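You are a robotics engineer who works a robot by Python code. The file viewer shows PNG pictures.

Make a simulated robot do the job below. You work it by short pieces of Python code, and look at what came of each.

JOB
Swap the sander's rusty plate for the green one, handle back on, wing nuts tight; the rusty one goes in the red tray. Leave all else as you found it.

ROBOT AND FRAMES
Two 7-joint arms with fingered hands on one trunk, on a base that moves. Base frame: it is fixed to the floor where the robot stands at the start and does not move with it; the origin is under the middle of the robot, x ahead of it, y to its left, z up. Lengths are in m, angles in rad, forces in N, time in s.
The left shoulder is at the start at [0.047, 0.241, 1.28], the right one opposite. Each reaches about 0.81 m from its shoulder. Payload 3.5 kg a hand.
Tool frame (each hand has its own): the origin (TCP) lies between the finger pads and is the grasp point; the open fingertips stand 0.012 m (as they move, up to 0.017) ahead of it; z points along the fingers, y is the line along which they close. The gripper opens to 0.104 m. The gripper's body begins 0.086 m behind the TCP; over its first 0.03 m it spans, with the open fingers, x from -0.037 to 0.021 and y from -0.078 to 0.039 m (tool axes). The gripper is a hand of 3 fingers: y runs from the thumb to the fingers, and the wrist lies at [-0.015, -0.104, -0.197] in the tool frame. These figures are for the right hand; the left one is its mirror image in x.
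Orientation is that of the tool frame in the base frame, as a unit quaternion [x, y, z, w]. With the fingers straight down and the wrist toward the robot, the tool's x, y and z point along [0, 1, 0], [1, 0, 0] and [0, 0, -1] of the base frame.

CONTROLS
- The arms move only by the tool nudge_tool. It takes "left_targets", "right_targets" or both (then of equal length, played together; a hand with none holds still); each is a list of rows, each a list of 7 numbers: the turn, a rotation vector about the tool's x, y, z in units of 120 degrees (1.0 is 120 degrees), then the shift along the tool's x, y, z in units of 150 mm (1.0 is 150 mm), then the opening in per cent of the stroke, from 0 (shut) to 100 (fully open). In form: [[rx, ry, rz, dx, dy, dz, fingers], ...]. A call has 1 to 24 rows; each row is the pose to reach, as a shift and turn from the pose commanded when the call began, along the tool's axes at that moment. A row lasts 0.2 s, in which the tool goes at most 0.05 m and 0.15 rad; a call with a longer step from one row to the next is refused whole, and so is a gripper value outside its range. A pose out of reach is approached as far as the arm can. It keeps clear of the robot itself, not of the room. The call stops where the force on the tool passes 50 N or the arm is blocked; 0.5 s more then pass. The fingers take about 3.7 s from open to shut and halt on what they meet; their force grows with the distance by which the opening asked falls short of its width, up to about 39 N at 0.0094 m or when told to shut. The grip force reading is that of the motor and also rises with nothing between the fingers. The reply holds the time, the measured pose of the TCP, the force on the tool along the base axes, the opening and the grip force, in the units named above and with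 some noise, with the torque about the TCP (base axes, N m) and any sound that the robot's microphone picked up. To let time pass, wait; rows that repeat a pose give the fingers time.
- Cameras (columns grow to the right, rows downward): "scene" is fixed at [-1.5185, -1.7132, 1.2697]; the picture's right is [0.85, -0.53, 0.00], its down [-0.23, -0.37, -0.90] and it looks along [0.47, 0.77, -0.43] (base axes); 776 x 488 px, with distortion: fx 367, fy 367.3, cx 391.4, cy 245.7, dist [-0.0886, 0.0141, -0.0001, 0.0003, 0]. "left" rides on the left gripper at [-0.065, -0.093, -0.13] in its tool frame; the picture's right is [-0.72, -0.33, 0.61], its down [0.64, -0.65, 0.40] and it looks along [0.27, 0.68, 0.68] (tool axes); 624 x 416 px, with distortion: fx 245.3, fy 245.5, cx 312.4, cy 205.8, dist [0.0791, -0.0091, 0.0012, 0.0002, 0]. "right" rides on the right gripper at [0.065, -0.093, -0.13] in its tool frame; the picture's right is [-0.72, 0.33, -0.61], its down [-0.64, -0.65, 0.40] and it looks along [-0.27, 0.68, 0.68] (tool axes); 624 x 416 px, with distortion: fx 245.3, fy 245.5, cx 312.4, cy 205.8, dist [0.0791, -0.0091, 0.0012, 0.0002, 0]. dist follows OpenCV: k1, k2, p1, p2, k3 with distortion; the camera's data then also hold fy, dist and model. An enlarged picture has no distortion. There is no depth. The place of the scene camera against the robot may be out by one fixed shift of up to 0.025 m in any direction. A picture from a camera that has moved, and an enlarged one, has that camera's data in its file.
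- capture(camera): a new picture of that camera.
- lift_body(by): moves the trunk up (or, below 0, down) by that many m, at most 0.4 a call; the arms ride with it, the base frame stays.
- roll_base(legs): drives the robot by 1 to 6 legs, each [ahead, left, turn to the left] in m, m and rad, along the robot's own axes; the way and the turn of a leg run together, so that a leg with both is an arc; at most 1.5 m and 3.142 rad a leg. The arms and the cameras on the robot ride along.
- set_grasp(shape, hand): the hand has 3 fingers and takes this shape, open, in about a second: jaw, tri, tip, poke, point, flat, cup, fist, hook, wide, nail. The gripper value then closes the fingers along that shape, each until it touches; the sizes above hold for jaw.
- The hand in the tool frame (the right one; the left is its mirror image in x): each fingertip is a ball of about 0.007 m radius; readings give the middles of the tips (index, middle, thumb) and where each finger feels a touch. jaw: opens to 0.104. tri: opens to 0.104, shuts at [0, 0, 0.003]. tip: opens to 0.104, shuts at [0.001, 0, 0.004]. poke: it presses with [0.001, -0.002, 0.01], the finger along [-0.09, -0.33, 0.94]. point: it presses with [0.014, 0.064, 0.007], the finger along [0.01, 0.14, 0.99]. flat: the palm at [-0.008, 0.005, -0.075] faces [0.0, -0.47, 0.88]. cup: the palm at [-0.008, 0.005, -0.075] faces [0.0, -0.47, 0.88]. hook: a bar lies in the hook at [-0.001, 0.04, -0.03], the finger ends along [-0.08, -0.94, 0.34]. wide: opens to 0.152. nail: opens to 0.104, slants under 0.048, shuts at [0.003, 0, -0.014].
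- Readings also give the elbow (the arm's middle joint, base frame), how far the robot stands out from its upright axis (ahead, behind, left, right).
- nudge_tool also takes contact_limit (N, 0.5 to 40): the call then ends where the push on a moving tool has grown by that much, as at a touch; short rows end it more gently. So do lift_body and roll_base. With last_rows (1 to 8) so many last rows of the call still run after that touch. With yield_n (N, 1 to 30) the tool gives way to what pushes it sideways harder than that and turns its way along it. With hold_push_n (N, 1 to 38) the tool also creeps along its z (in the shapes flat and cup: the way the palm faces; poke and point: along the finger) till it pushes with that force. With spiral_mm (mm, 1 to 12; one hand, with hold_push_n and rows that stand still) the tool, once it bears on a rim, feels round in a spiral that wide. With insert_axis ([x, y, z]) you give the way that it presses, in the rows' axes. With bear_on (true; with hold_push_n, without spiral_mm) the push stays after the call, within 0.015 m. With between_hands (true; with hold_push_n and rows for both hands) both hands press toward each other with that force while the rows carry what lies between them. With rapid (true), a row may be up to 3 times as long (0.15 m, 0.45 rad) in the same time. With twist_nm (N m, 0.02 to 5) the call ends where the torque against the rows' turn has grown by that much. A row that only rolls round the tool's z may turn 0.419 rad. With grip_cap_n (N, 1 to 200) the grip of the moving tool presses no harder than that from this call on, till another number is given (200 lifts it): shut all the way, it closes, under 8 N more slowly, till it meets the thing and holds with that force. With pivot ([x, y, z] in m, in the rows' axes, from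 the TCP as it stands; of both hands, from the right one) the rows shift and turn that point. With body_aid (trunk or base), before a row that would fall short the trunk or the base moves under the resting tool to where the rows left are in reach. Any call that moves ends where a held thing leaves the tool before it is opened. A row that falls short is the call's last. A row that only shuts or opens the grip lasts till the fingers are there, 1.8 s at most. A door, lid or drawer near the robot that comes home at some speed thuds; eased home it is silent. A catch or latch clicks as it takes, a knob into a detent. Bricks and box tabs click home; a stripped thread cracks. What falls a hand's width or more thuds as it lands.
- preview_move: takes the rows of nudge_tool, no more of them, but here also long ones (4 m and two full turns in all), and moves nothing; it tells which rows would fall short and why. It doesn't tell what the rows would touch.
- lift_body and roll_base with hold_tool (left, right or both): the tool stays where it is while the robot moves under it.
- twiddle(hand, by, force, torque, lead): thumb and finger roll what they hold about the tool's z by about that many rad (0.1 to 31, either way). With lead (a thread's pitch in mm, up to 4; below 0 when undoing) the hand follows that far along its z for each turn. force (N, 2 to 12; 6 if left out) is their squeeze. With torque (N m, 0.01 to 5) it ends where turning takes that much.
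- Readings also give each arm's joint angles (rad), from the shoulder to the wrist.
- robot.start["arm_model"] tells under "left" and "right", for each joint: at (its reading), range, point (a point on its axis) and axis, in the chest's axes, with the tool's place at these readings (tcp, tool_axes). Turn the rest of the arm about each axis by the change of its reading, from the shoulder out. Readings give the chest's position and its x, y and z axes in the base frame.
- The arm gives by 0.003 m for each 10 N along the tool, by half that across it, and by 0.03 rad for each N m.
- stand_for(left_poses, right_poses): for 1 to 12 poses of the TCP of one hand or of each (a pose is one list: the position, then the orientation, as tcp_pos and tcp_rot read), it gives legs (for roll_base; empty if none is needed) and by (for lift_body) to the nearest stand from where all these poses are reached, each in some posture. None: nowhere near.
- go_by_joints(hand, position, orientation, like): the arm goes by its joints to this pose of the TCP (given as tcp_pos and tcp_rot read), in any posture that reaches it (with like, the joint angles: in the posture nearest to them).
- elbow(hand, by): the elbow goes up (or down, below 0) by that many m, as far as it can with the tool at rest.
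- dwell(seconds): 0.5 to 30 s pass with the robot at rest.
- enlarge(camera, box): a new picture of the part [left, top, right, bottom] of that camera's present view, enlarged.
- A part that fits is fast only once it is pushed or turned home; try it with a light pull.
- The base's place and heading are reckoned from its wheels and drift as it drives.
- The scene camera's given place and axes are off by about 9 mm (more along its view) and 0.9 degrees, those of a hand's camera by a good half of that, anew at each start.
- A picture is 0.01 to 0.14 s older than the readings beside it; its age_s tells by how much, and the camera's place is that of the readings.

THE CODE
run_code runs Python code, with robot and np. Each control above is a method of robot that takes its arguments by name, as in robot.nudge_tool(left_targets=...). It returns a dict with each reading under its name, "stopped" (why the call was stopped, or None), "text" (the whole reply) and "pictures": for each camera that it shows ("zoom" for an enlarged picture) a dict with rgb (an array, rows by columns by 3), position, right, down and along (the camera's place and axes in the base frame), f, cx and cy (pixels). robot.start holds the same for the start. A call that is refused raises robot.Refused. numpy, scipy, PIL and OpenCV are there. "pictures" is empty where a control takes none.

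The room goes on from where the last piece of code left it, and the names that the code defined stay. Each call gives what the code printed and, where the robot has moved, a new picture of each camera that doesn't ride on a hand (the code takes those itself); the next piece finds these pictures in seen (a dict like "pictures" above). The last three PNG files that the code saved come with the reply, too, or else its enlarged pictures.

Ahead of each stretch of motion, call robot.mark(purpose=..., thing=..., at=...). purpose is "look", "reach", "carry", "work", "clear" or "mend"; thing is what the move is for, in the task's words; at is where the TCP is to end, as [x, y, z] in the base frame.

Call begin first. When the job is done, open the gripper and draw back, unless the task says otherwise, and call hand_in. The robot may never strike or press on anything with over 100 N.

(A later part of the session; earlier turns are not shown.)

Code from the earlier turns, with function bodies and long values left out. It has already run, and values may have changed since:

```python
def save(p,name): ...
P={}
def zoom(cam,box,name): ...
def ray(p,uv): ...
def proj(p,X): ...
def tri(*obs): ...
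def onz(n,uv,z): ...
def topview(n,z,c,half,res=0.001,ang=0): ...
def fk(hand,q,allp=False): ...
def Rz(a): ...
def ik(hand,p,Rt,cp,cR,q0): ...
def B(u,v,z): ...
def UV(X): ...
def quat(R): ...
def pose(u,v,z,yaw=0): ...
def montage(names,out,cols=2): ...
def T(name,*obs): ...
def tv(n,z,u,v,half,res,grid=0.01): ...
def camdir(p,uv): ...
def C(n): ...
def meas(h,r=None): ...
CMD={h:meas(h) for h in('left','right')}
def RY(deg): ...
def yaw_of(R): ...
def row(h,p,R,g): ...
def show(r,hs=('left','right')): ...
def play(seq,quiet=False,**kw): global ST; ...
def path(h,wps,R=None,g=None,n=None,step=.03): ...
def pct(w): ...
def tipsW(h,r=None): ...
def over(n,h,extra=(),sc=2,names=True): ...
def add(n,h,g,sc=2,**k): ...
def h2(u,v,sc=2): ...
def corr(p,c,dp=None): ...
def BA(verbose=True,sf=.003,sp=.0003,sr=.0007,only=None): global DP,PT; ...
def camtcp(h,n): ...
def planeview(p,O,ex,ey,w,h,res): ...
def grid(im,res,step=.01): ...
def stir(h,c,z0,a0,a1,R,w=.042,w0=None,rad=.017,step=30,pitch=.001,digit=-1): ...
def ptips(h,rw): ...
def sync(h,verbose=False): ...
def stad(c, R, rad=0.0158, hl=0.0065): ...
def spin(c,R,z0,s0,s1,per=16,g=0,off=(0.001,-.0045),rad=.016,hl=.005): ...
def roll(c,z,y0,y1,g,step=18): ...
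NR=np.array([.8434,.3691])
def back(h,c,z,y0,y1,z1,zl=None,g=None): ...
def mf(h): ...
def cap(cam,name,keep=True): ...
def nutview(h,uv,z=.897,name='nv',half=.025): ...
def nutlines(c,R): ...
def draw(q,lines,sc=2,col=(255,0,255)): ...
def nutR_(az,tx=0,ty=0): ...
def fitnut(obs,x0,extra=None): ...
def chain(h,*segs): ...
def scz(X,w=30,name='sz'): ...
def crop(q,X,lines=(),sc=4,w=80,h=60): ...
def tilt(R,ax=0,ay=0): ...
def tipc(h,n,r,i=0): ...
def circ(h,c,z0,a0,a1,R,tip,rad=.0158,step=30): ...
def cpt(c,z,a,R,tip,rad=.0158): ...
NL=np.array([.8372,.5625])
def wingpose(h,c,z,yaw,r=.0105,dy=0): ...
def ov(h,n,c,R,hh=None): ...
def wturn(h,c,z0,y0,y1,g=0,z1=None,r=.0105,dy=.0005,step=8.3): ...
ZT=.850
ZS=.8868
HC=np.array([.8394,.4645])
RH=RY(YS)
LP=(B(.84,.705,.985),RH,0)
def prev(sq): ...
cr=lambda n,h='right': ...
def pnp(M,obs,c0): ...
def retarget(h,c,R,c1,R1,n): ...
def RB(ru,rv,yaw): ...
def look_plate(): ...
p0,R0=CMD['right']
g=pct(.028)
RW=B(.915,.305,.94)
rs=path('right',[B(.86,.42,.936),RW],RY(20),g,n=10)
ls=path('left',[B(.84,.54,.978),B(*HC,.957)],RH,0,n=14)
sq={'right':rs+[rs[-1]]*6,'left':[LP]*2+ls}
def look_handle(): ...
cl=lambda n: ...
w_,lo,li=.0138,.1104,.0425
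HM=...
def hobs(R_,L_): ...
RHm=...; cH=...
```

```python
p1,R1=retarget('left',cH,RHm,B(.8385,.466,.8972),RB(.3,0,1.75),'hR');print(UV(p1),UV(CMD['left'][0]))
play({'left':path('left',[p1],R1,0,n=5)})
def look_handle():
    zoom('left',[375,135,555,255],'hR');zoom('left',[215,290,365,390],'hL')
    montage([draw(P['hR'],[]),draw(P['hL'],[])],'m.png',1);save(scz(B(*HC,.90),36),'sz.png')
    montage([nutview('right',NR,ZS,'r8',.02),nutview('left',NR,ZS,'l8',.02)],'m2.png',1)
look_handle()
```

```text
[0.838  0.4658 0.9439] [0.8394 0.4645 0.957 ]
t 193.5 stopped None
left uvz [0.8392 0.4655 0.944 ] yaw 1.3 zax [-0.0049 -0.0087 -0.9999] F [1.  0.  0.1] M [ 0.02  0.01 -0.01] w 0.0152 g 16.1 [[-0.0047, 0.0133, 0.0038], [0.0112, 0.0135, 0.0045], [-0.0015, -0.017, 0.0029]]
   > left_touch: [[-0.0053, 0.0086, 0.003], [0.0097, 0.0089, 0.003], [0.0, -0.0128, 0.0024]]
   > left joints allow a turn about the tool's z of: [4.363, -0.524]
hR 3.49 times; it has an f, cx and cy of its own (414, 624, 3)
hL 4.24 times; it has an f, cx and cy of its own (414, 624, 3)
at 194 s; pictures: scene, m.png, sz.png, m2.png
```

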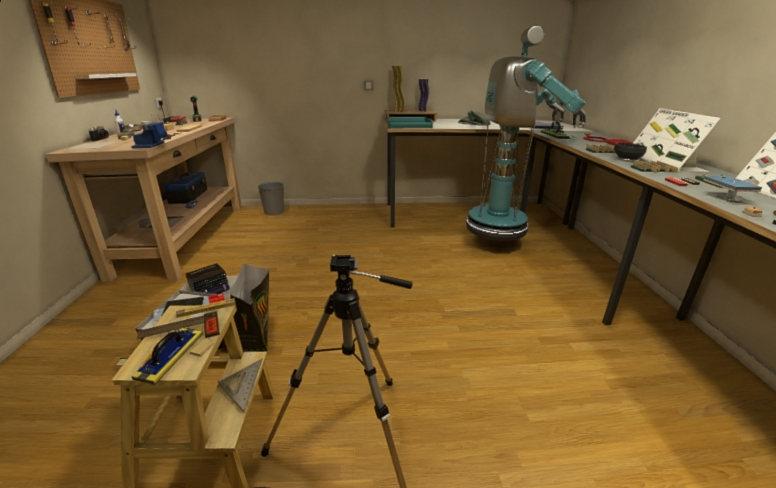

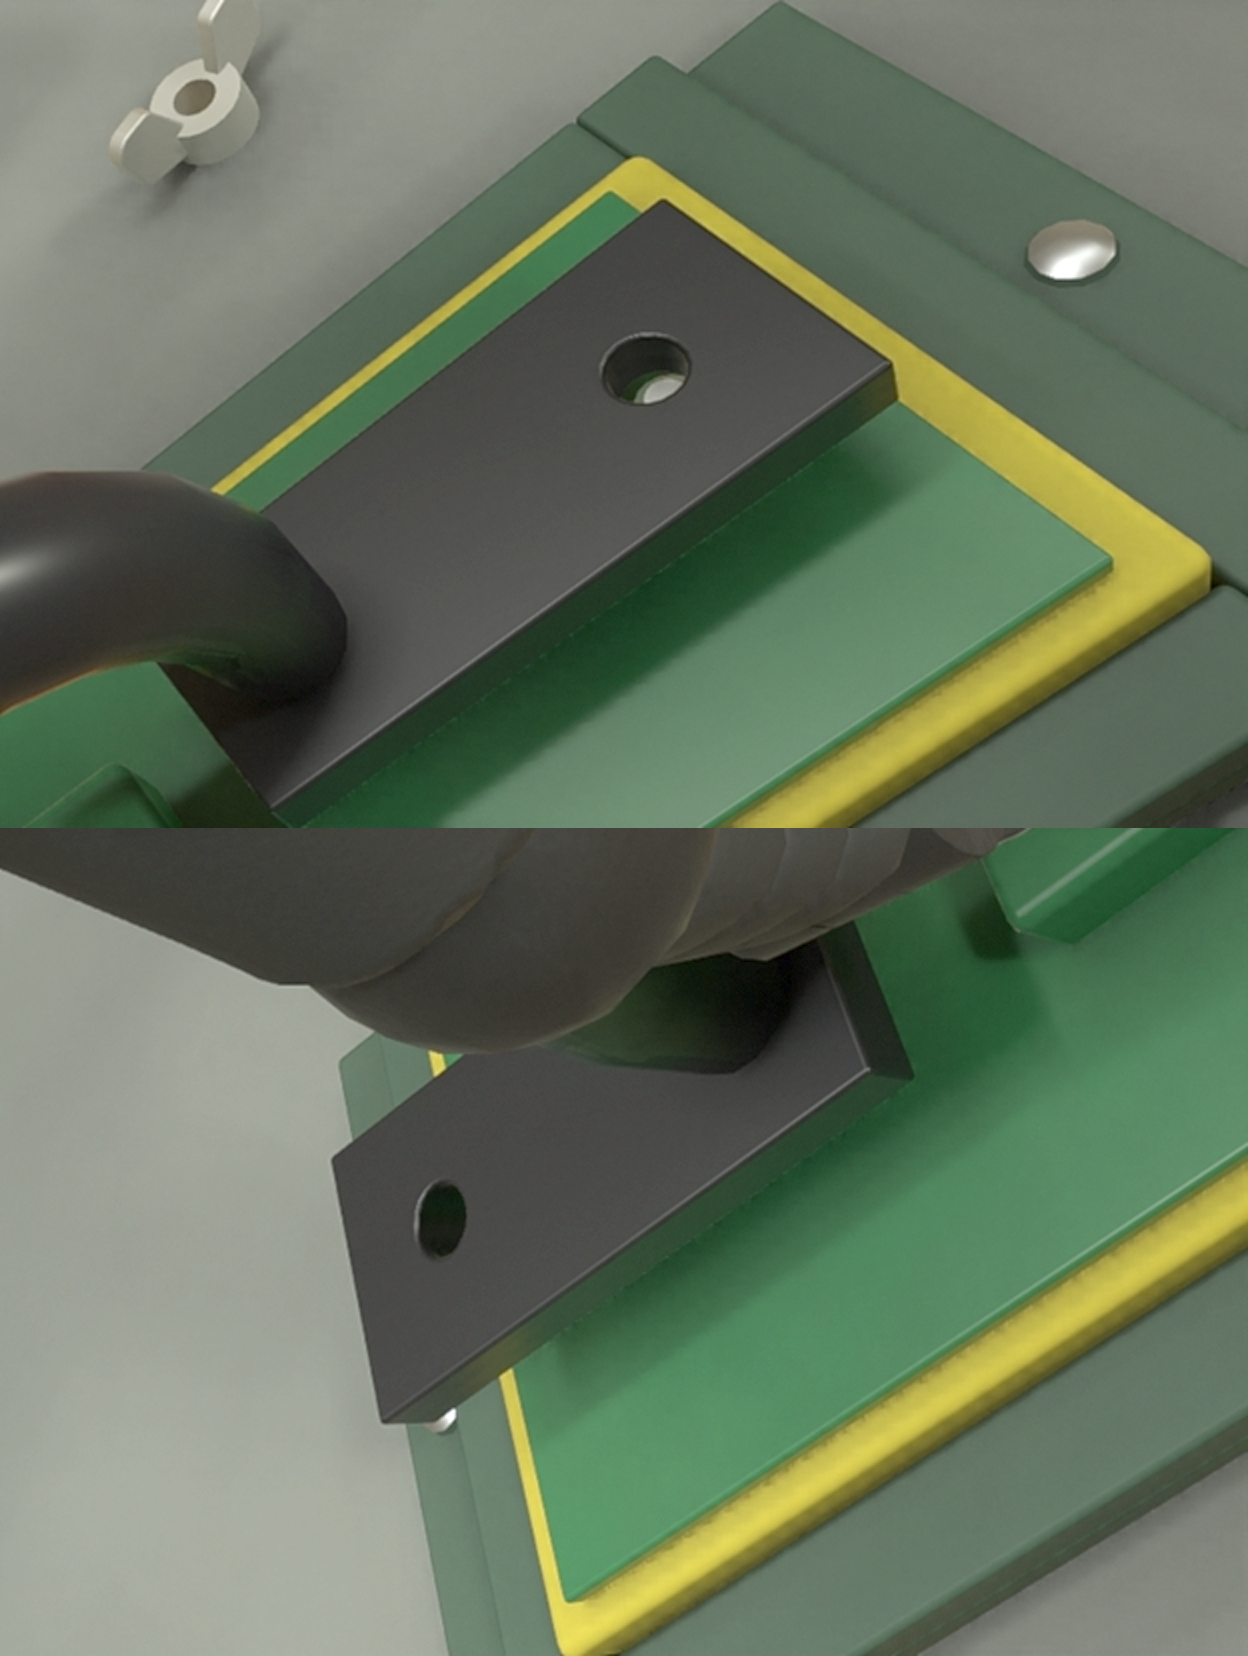

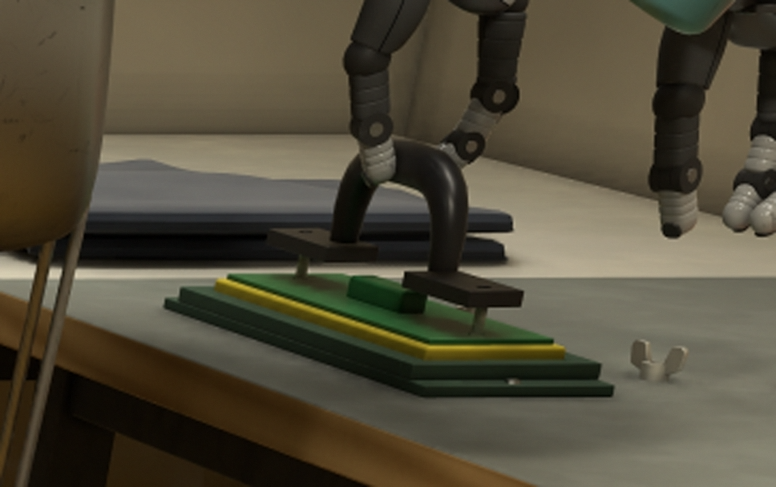

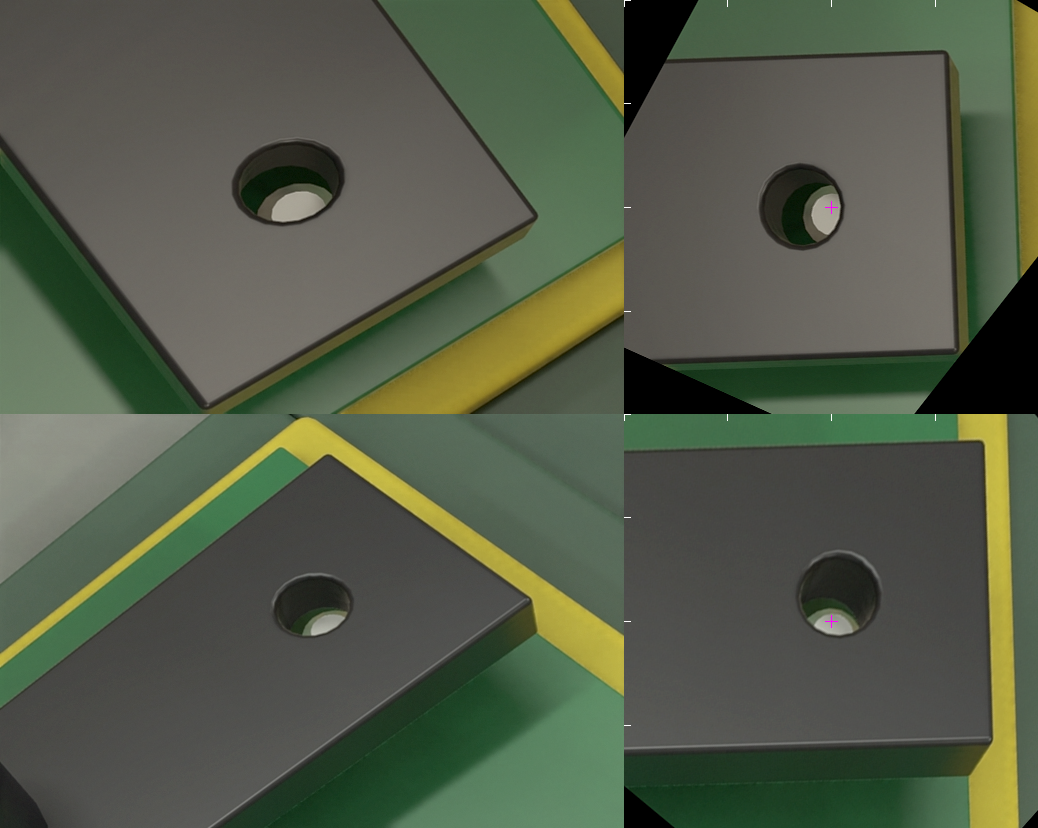

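```python
cH,RHm=pnp(HM,hobs(dict(hR=(646,369),RoF=(662,199),RoN=(892,362),RiN=(272,808),RoNb=(899,400)),dict(hL=(440,1219),LoF=(331,1160),LoN=(382,1423),LiN=(867,1069),LoNb=(435,1422),LiNb=(914,1077))),B(.84,.465,.9))
print('cam tcp',UV(camtcp('left','hR')[0]))
for k,n,uv in [('rivR','hR',(1072,251)),('fixFR','hR',(781,1)),('rustNR','hR',(1113,560)),('rustFR','hR',(611,191)),('rustNL','hL',(566,773))]: print(k,UV(onz(cl(n),h2(*uv),PT[k][2])),UV(PT[k]))
print('stud',UV(onz(cl('hR'),h2(666,393),.888)))
```

```text
pnp c [0.8385 0.4667 0.8958] rot deg [ 0.37 -0.31  1.89] res mm [0.13 0.09 0.08 0.31 0.06 0.13 0.31 0.23 0.25 0.18 0.26] holes [0.8353 0.5633 0.8964] [0.8417 0.37   0.8951]
cam tcp [0.8392 0.4656 0.9425]
rivR [0.8439 0.3259 0.8573] [0.8445 0.3263 0.8573]
fixFR [0.8922 0.3195 0.8557] [0.8927 0.3203 0.8557]
rustNR [0.8109 0.3517 0.8727] [0.8121 0.3518 0.8727]
rustFR [0.8743 0.3534 0.8727] [0.8755 0.3538 0.8727]
rustNL [0.8043 0.5783 0.8728] [0.8047 0.5783 0.8728]
stud [0.8419 0.369  0.888 ]
at 194 s; pictures: none, as the robot has not moved
```

```python
p0,R0=CMD['left']
play({'left':[(p0+B(.0008,-.0009,-dz),R0,0) for dz in (0,.001,.002,.003,.0045,.006,.008,.010,.012,.0135,.015,.016,.017,.018)]},contact_limit=3.5)
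montage([nutview('left',NL,ZS,'l7'),nutview('left',NR,ZS,'l8'),nutview('right',NR,ZS,'r8')],'m2.png',1);save(scz(B(*HC,.895),36),'sz.png')
```

```text
t 195.3 stopped stopped in row 6 (left hand): the force on the tool changed by as much as was asked; the commanded pose now lies on the row's line, as far along as the tool got
left uvz [0.8408 0.4642 0.9423] yaw 1.3 zax [-0.0059 -0.0105 -0.9999] F [-0.2 -0.   0.2] M [ 0.03 -0.02  0.  ] w 0.0147 g 16.0 [[-0.0059, 0.0136, 0.0041], [0.0122, 0.0144, 0.0041], [0.0001, -0.017, 0.003]]
   > left_touch: [[-0.0065, 0.009, 0.0031], [0.0121, 0.0096, 0.0026], [0.0002, -0.0121, 0.0018]]
   > left joints allow a turn about the tool's z of: [4.363, -0.524]
   > stopped in row 6 (left hand): the force on the tool changed by as much as was asked; the commanded pose now lies on the row's line, as far along as the tool got
at 195 s; pictures: scene, m2.png, sz.png
```

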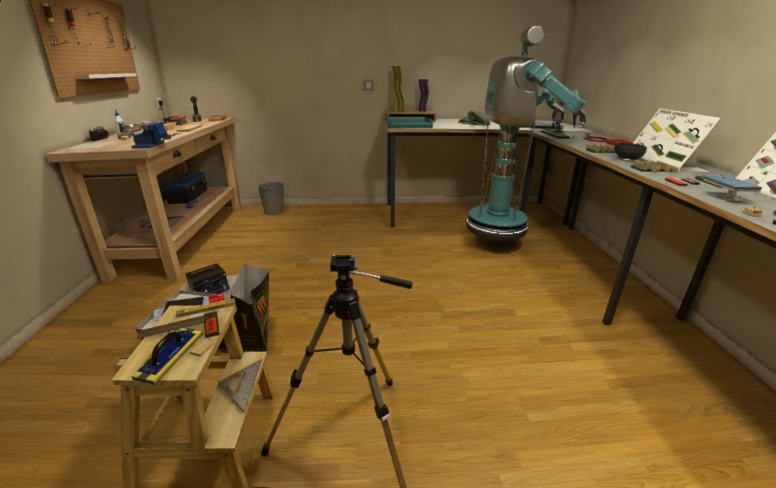

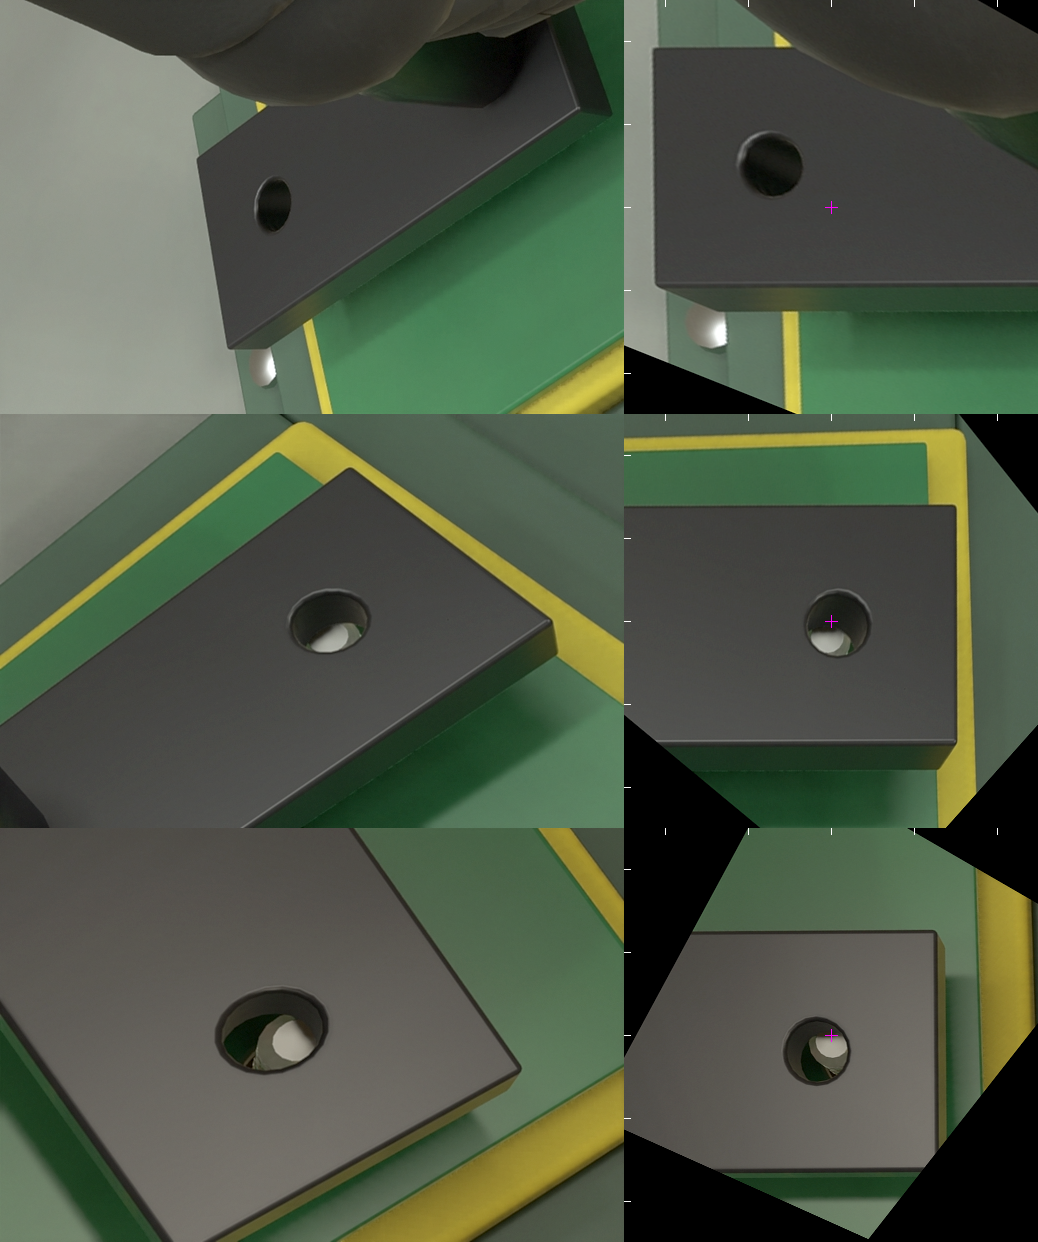

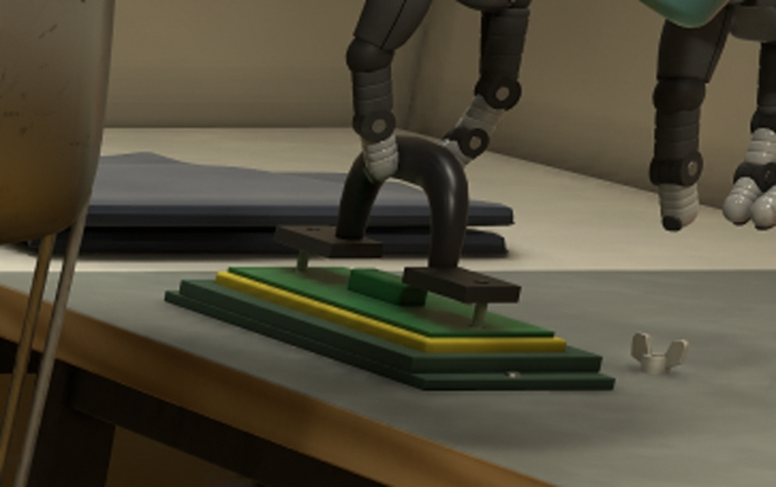

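```python
cH,RHm=pnp(HM,[(k,P['l8c'],(v[0],v[1]-414)) for k,v in dict(hR=(329,621),RoF=(350,467),RoN=(552,621),RoNb=(558,654)).items()]+[(k,P['l7c'],v) for k,v in dict(hL=(272.5,204),LoF=(196,158),LoN=(228,348),LiN=(579,108),LoNb=(264,348),LiNb=(612,114)).items()],B(.84,.465,.9))
print('cam tcp',UV(camtcp('left','l8')[0]),'stud',UV(onz(P['l8c'],(329,640-414),.888)),'FR',UV(onz(P['l8c'],(277,452-414),.8727)))
CMD['left']=sync('left',True)
```

```text
pnp c [0.8393 0.4661 0.8935] rot deg [0.4  0.13 0.37] res mm [0.05 0.07 0.12 0.04 0.04 0.22 0.32 0.12 0.4  0.21] holes [0.8387 0.5628 0.8942] [0.8399 0.3694 0.8929]
cam tcp [0.8402 0.4651 0.9404] stud [0.8406 0.37   0.888 ] FR [0.8737 0.3541 0.8727]
sync left [1.0004 0.9999 0.9997] [0.8402 0.4648 0.941 ] [0.8408 0.4642 0.9423] [0.8408 0.4642 0.9423] 1.07045905690754 [-0.0116 -0.0121 -0.9999]
at 195 s; pictures: scene
```

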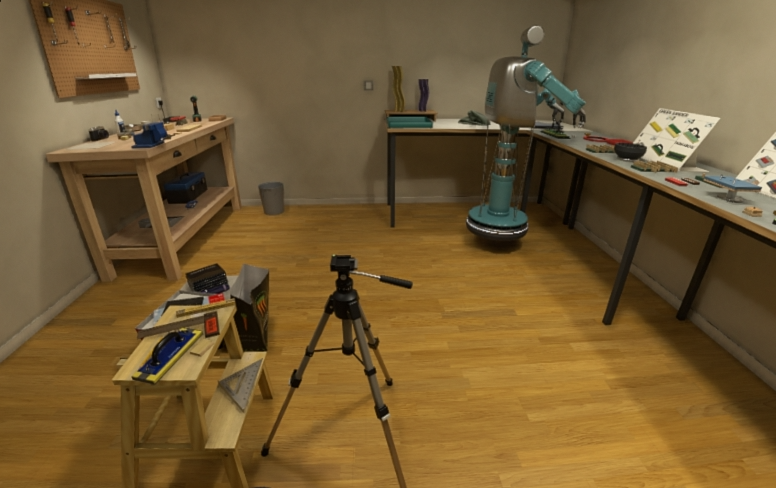

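```python
p1,R1=retarget('left',cH,RHm,B(.8390,.4665,.8940),RB(.3,0,1.8),'l8');print(UV(p1),UV(CMD['left'][0]))
play({'left':path('left',[p1],R1,0,n=4)})
montage([nutview('left',NL,ZS,'l7'),nutview('left',NR,ZS,'l8'),nutview('right',NR,ZS,'r8')],'m2.png',1);save(scz(B(*HC,.895),36),'sz.png')
```

```text
[0.8399 0.4653 0.9415] [0.8402 0.4648 0.941 ]
t 196.3 stopped None
left uvz [0.8389 0.465  0.9415] yaw 2.4 zax [-0.0085 -0.0113 -0.9999] F [ 0.3  0.3 -1.2] M [ 0.02 -0.03 -0.01] w 0.0147 g 16.4 [[-0.0059, 0.0136, 0.0041], [0.0113, 0.0145, 0.0038], [0.0001, -0.017, 0.003]]
   > left_touch: [[-0.0059, 0.0083, 0.0027], [0.0118, 0.0102, 0.003], [0.0, -0.012, 0.0016]]
   > left joints allow a turn about the tool's z of: [4.538, -0.524]
at 196 s; pictures: scene, m2.png, sz.png
```

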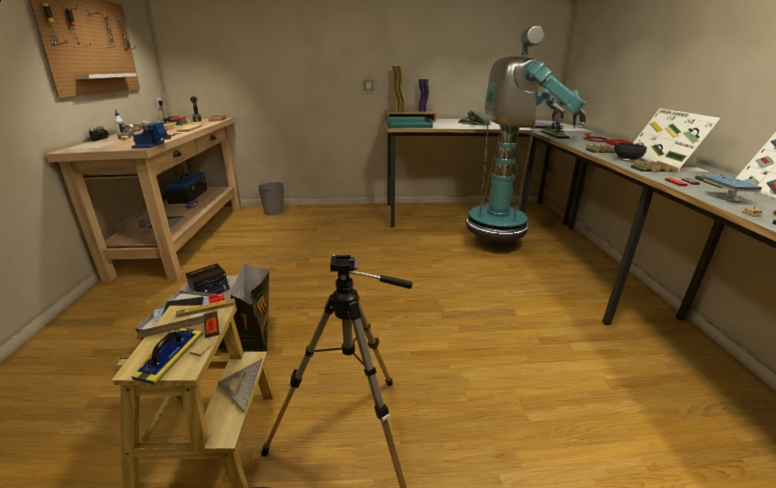

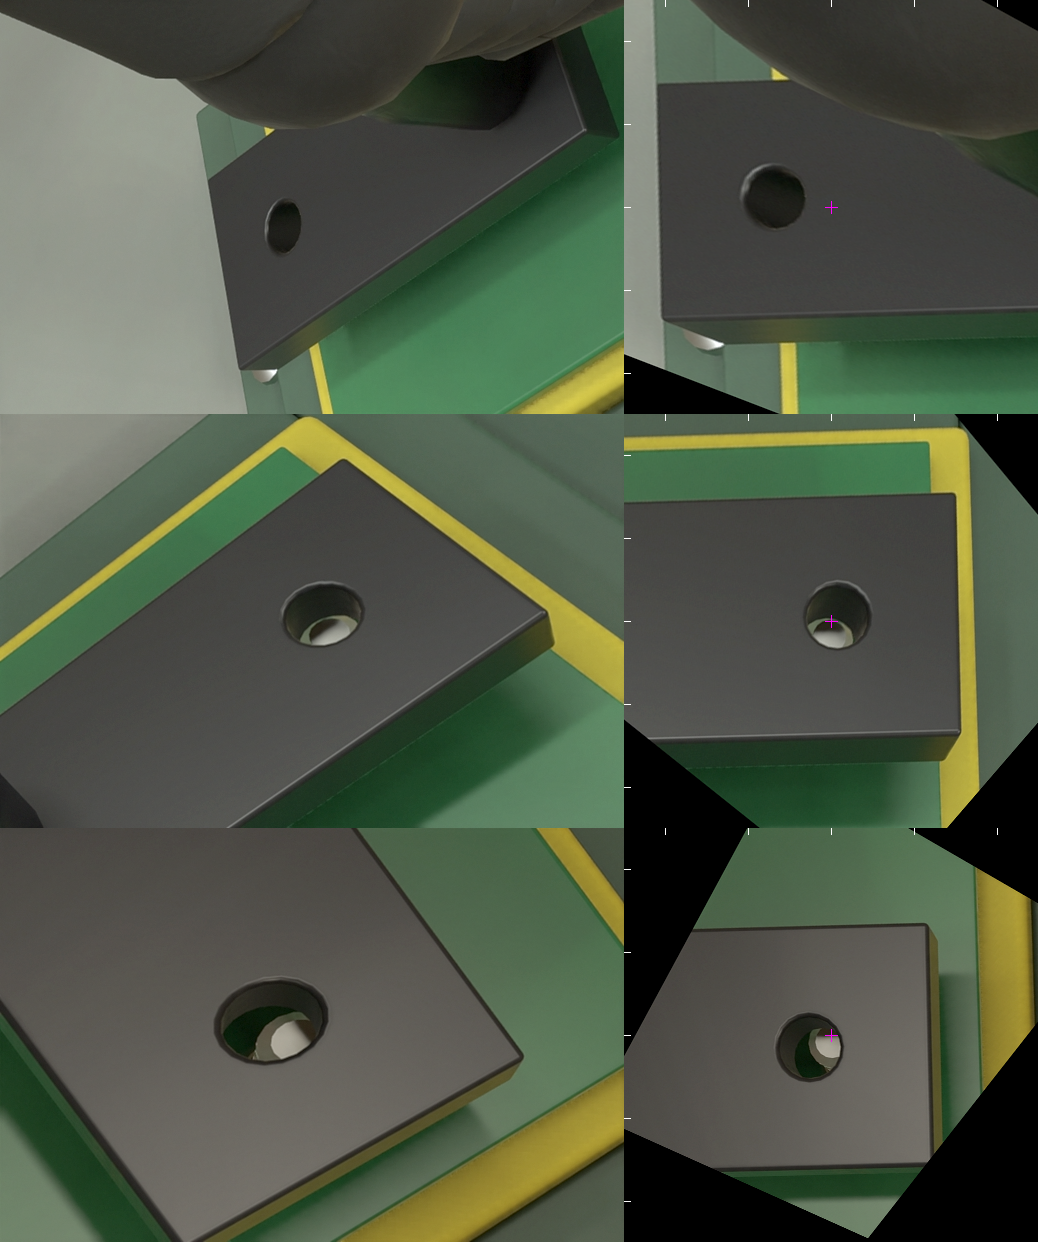

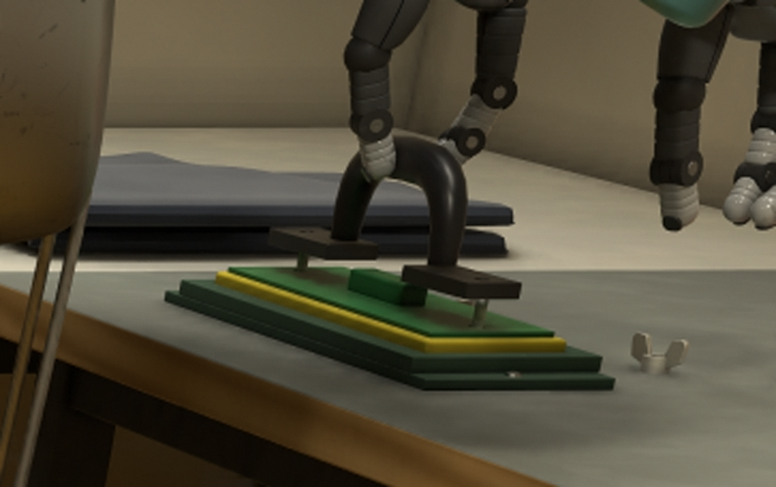

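```python
p0,R0=CMD['left']
play({'left':path('left',[p0+B(.0018,-.0002,-.0004)],R0,0,n=3)})
montage([nutview('left',NL,ZS,'l7'),nutview('left',NR,ZS,'l8'),nutview('right',NR,ZS,'r8')],'m2.png',1);save(scz(B(*HC,.895),36),'sz.png');print(UV(camtcp('left','l8')[0]))
```

```text
t 197.0 stopped None
left uvz [0.8417 0.4663 0.94  ] yaw 2.4 zax [-0.0085 -0.0113 -0.9999] F [-0.8  0.1 -0.5] M [-0.04  0.07  0.01] w 0.0147 g 16.2 [[-0.0059, 0.0136, 0.0041], [0.0111, 0.0136, 0.0044], [0.0001, -0.017, 0.003]]
   > left_touch: [[-0.0064, 0.0085, 0.0027], [0.0118, 0.0098, 0.0031], [0.0005, -0.0121, 0.0016]]
   > left joints allow a turn about the tool's z of: [4.538, -0.524]
[0.8408 0.4661 0.9399]
at 197 s; pictures: scene, m2.png, sz.png
```

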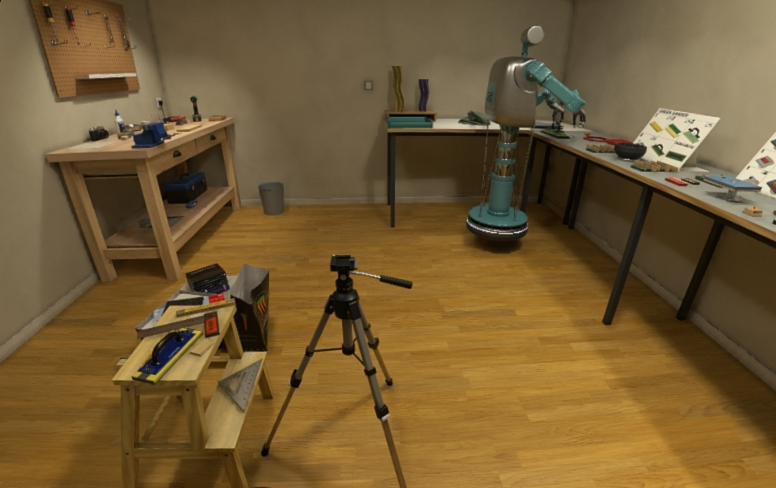

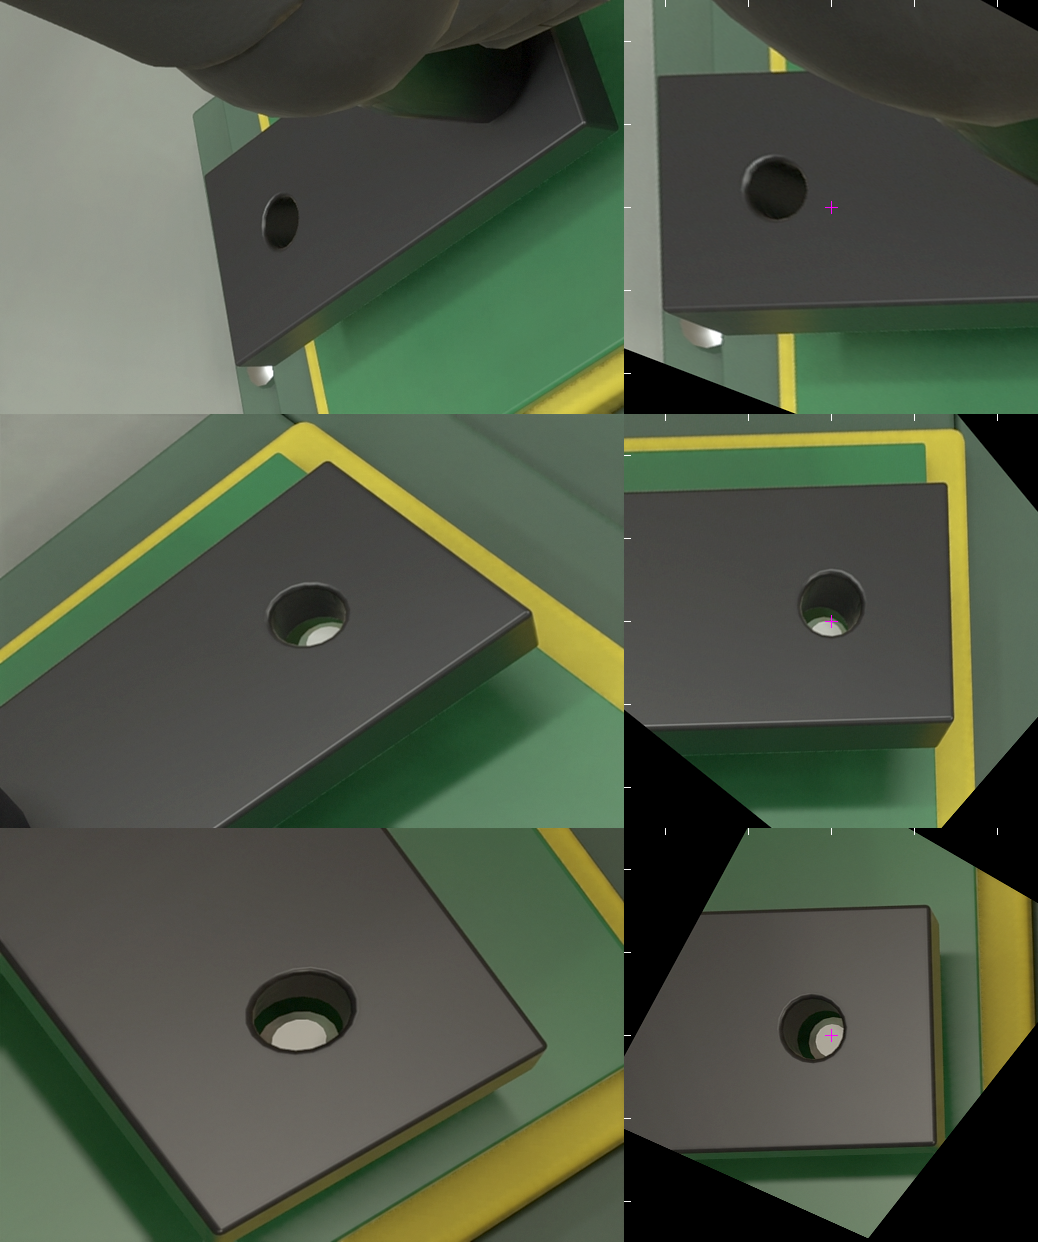

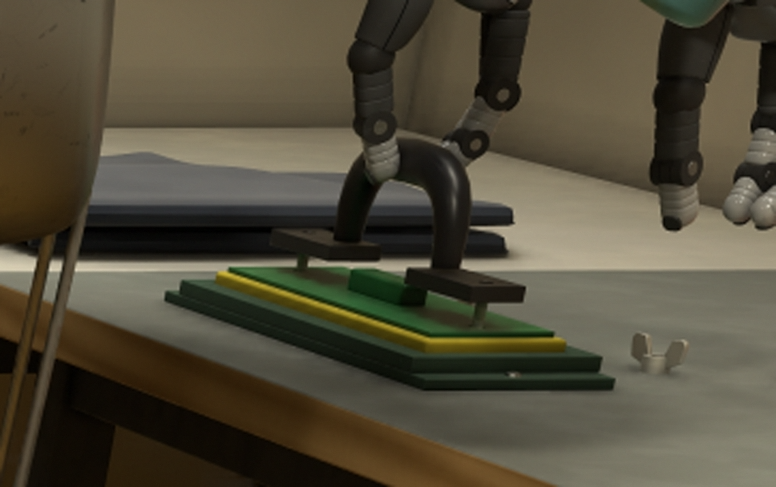

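```python
p0,R0=CMD['left']
play({'left':[(p0+B(.0002,-.0001,-dz),R0,0) for dz in (.001,.002,.0035,.005,.007,.009,.0105,.012,.013,.014,.015)]},contact_limit=4)
montage([nutview('left',NL,ZS,'l7'),nutview('left',NR,ZS,'l8'),nutview('right',NR,ZS,'r8')],'m2.png',1);save(scz(B(*HC,.895),36),'sz.png');print(UV(camtcp('left','l8')[0]))
```

```text
t 200.0 stopped stopped in row 11 (left hand): the force on the tool changed by as much as was asked; the commanded pose now lies on the row's line, as far along as the tool got
left uvz [0.8416 0.4653 0.9282] yaw 2.1 zax [-0.0076 -0.0095 -0.9999] F [-0.4 -0.5  1.2] M [ 0.01 -0.03 -0.04] w 0.0149 g 16.1 [[-0.0059, 0.0136, 0.0041], [0.0109, 0.0139, 0.0034], [0.0001, -0.017, 0.003]]
   > left_touch: [[-0.0056, 0.0091, 0.0035], [0.0112, 0.0088, 0.0042], [-0.0001, -0.0122, 0.0017]]
   > left joints allow a turn about the tool's z of: [4.363, -0.698]
   > stopped in row 11 (left hand): the force on the tool changed by as much as was asked; the commanded pose now lies on the row's line, as far along as the tool got
[0.8423 0.4646 0.9274]
at 200 s; pictures: scene, m2.png, sz.png
```

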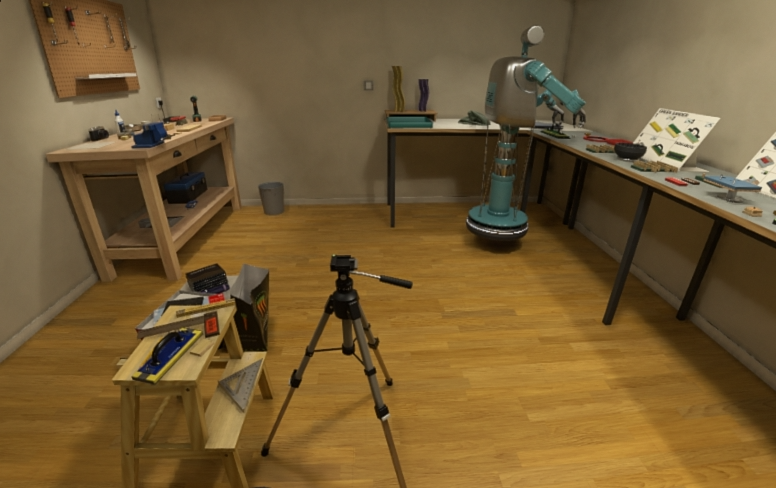

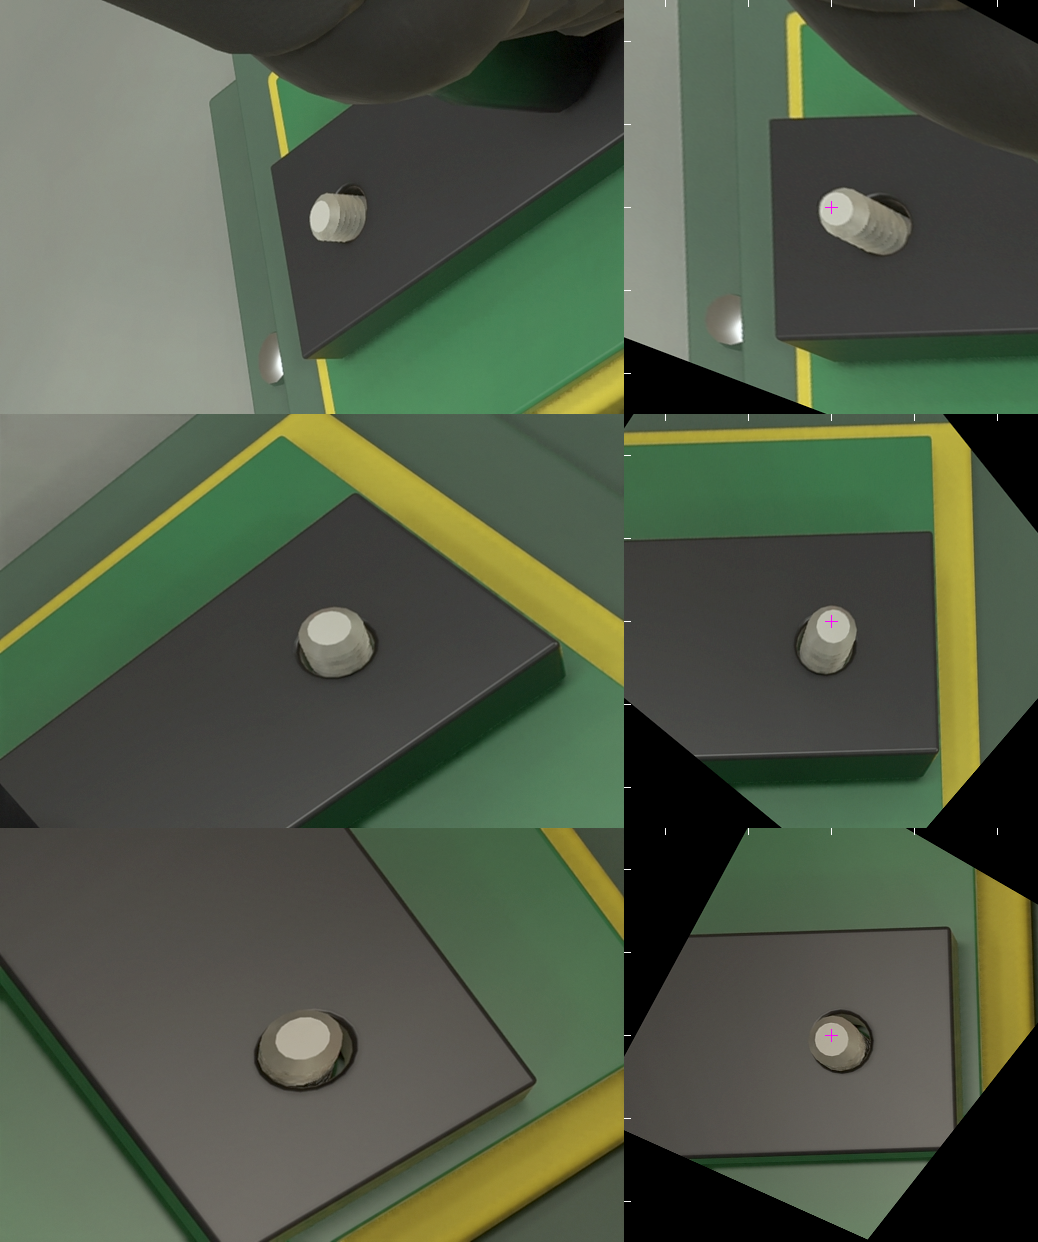

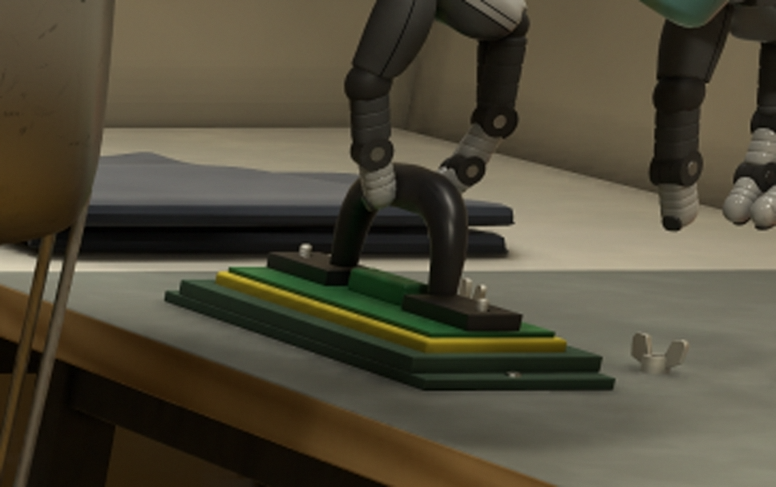

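```python
CMD['left']=sync('left');p0,R0=CMD['left'];g=pct(.04);LH=B(.832,.5575,1.015)
robot.mark(purpose='clear',thing='handle',at=LH.tolist())
play({'left':chain('left',[(p0,R0,g),(p0+[0,0,.003],R0,g)],lambda:path('left',[p0+B(0,.002,.032),LH],RH,g,n=8))},quiet=True)
NRt=np.array([.9398,.3745]);pw,Rw=wingpose('right',NRt,ZT+.0155,22,dy=.0005)
robot.mark(purpose='reach',thing='right wing nut',at=pw.tolist())
r=robot.set_grasp(shape='tip',hand='right');ST=r;g=pct(.016)
play({'right':path('right',[pw+B(-.003,-.008,.04),pw+[0,0,.02]],Rw,g,n=15)})
montage([nutview('right',NRt,.8585,'r7'),nutview('left',NRt,.8585,'l7'),nutview('left',NR,ZS,'l8')],'m.png',1);print(UV(camtcp('right','r7')[0]),UV(pw))
```

```text
t 207.9 stopped None
right uvz [0.9446 0.3642 0.8864] yaw 21.8 zax [-0.0039 -0.005  -1.    ] F [-0.1  0.9  0.8] M [-0.02  0.02 -0.01] w 0.0157 g 0.1 [[0.0009, 0.0135, 0.0044], [-0.0096, -0.0036, -0.0464], [-0.0001, -0.0157, 0.0027]]
   > right joints allow a turn about the tool's z of: [1.92, -1.745]
[0.9455 0.3645 0.8852] [0.9442 0.365  0.8655]
at 208 s; pictures: scene, m.png
```

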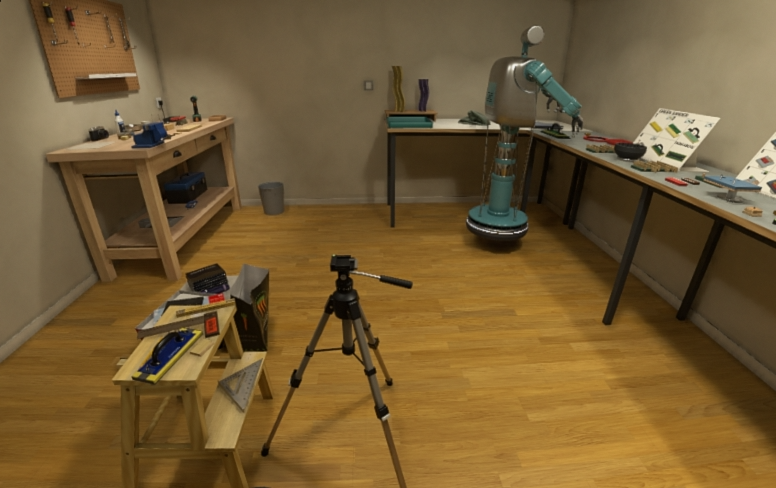

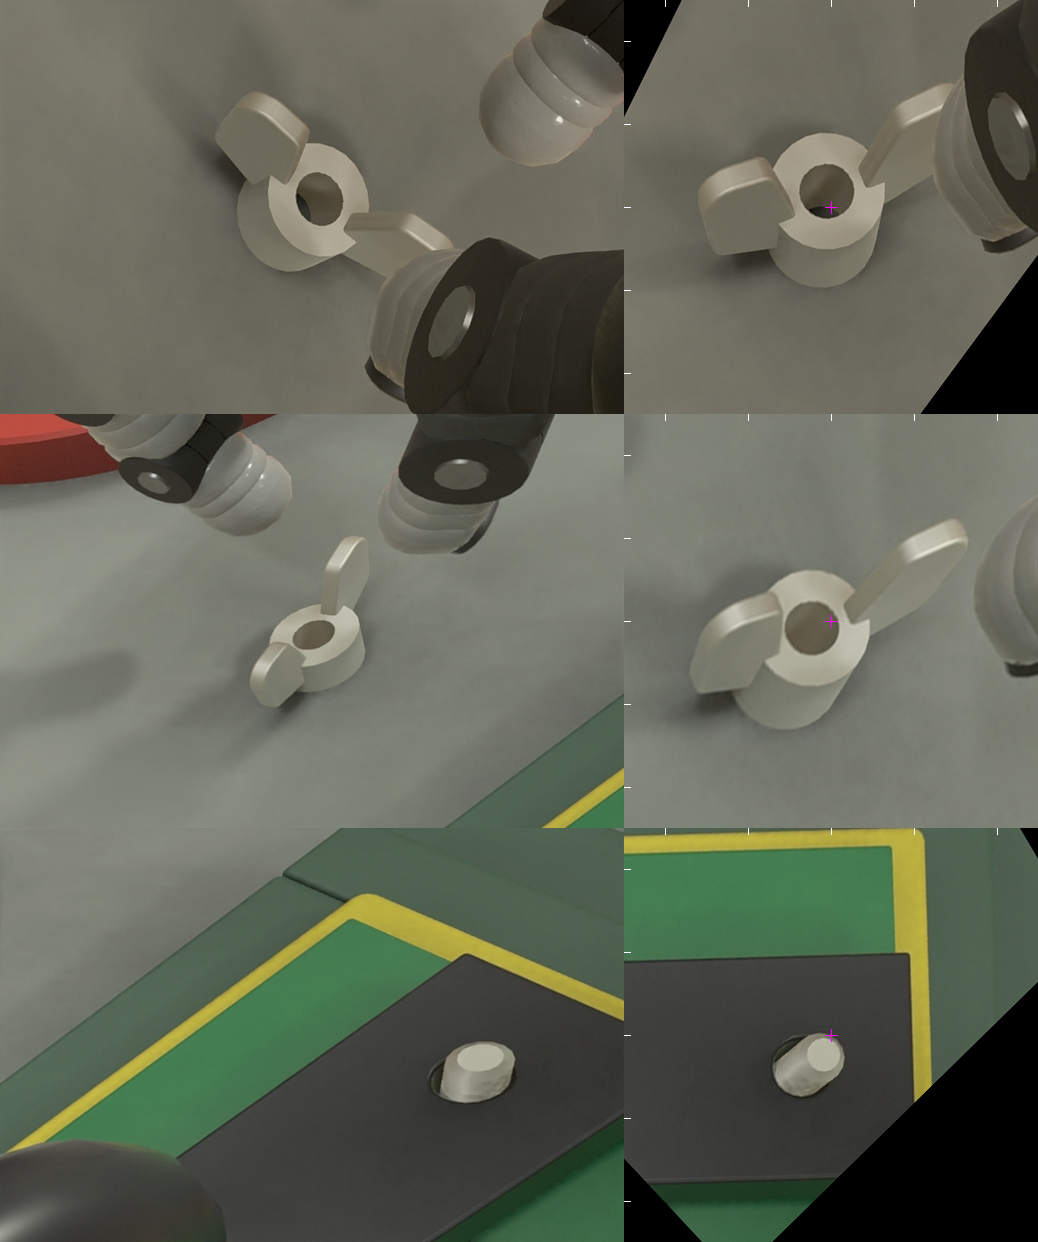

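```python
NRt=np.array([.9403,.3752]);pw,Rw=wingpose('right',NRt,.8655,20,dy=.0005)
play({'right':path('right',[pw],Rw,g,n=5)},quiet=True)
a=nutview('right',NRt,.8585,'r7');print(UV(camtcp('right','r7')[0]),UV(pw))
play({'right':[(pw,Rw,0)]*3},grip_cap_n=14)
montage([a,nutview('right',NRt,.8585,'r7'),nutview('left',NRt,.8585,'l7')],'m.png',1);print(UV(camtcp('right','r7')[0]))
```

```text
[0.9448 0.3661 0.8654] [0.9444 0.3655 0.8655]
t 211.2 stopped None
right uvz [0.9429 0.3645 0.8665] yaw 20.0 zax [ 0.005  -0.0039 -1.    ] F [ 1.4 -0.1  0.5] M [-0.02 -0.03 -0.01] w 0.0 g 14.1 [[0.0088, 0.001, 0.0031], [-0.0089, -0.0026, -0.0555], [-0.0041, 0.0004, -0.0007]]
   > left_mean force: [-0.05, 0.13, -0.04]
   > right_mean force: [0.01, -0.05, 0.03]
   > right_touch: [[0.0051, 0.001, 0.0004], -, [0.0025, 0.0007, 0.0008]]
   > right joints allow a turn about the tool's z of: [1.571, -1.745]
[0.945  0.366  0.8657]
at 211 s; pictures: scene, m.png
```

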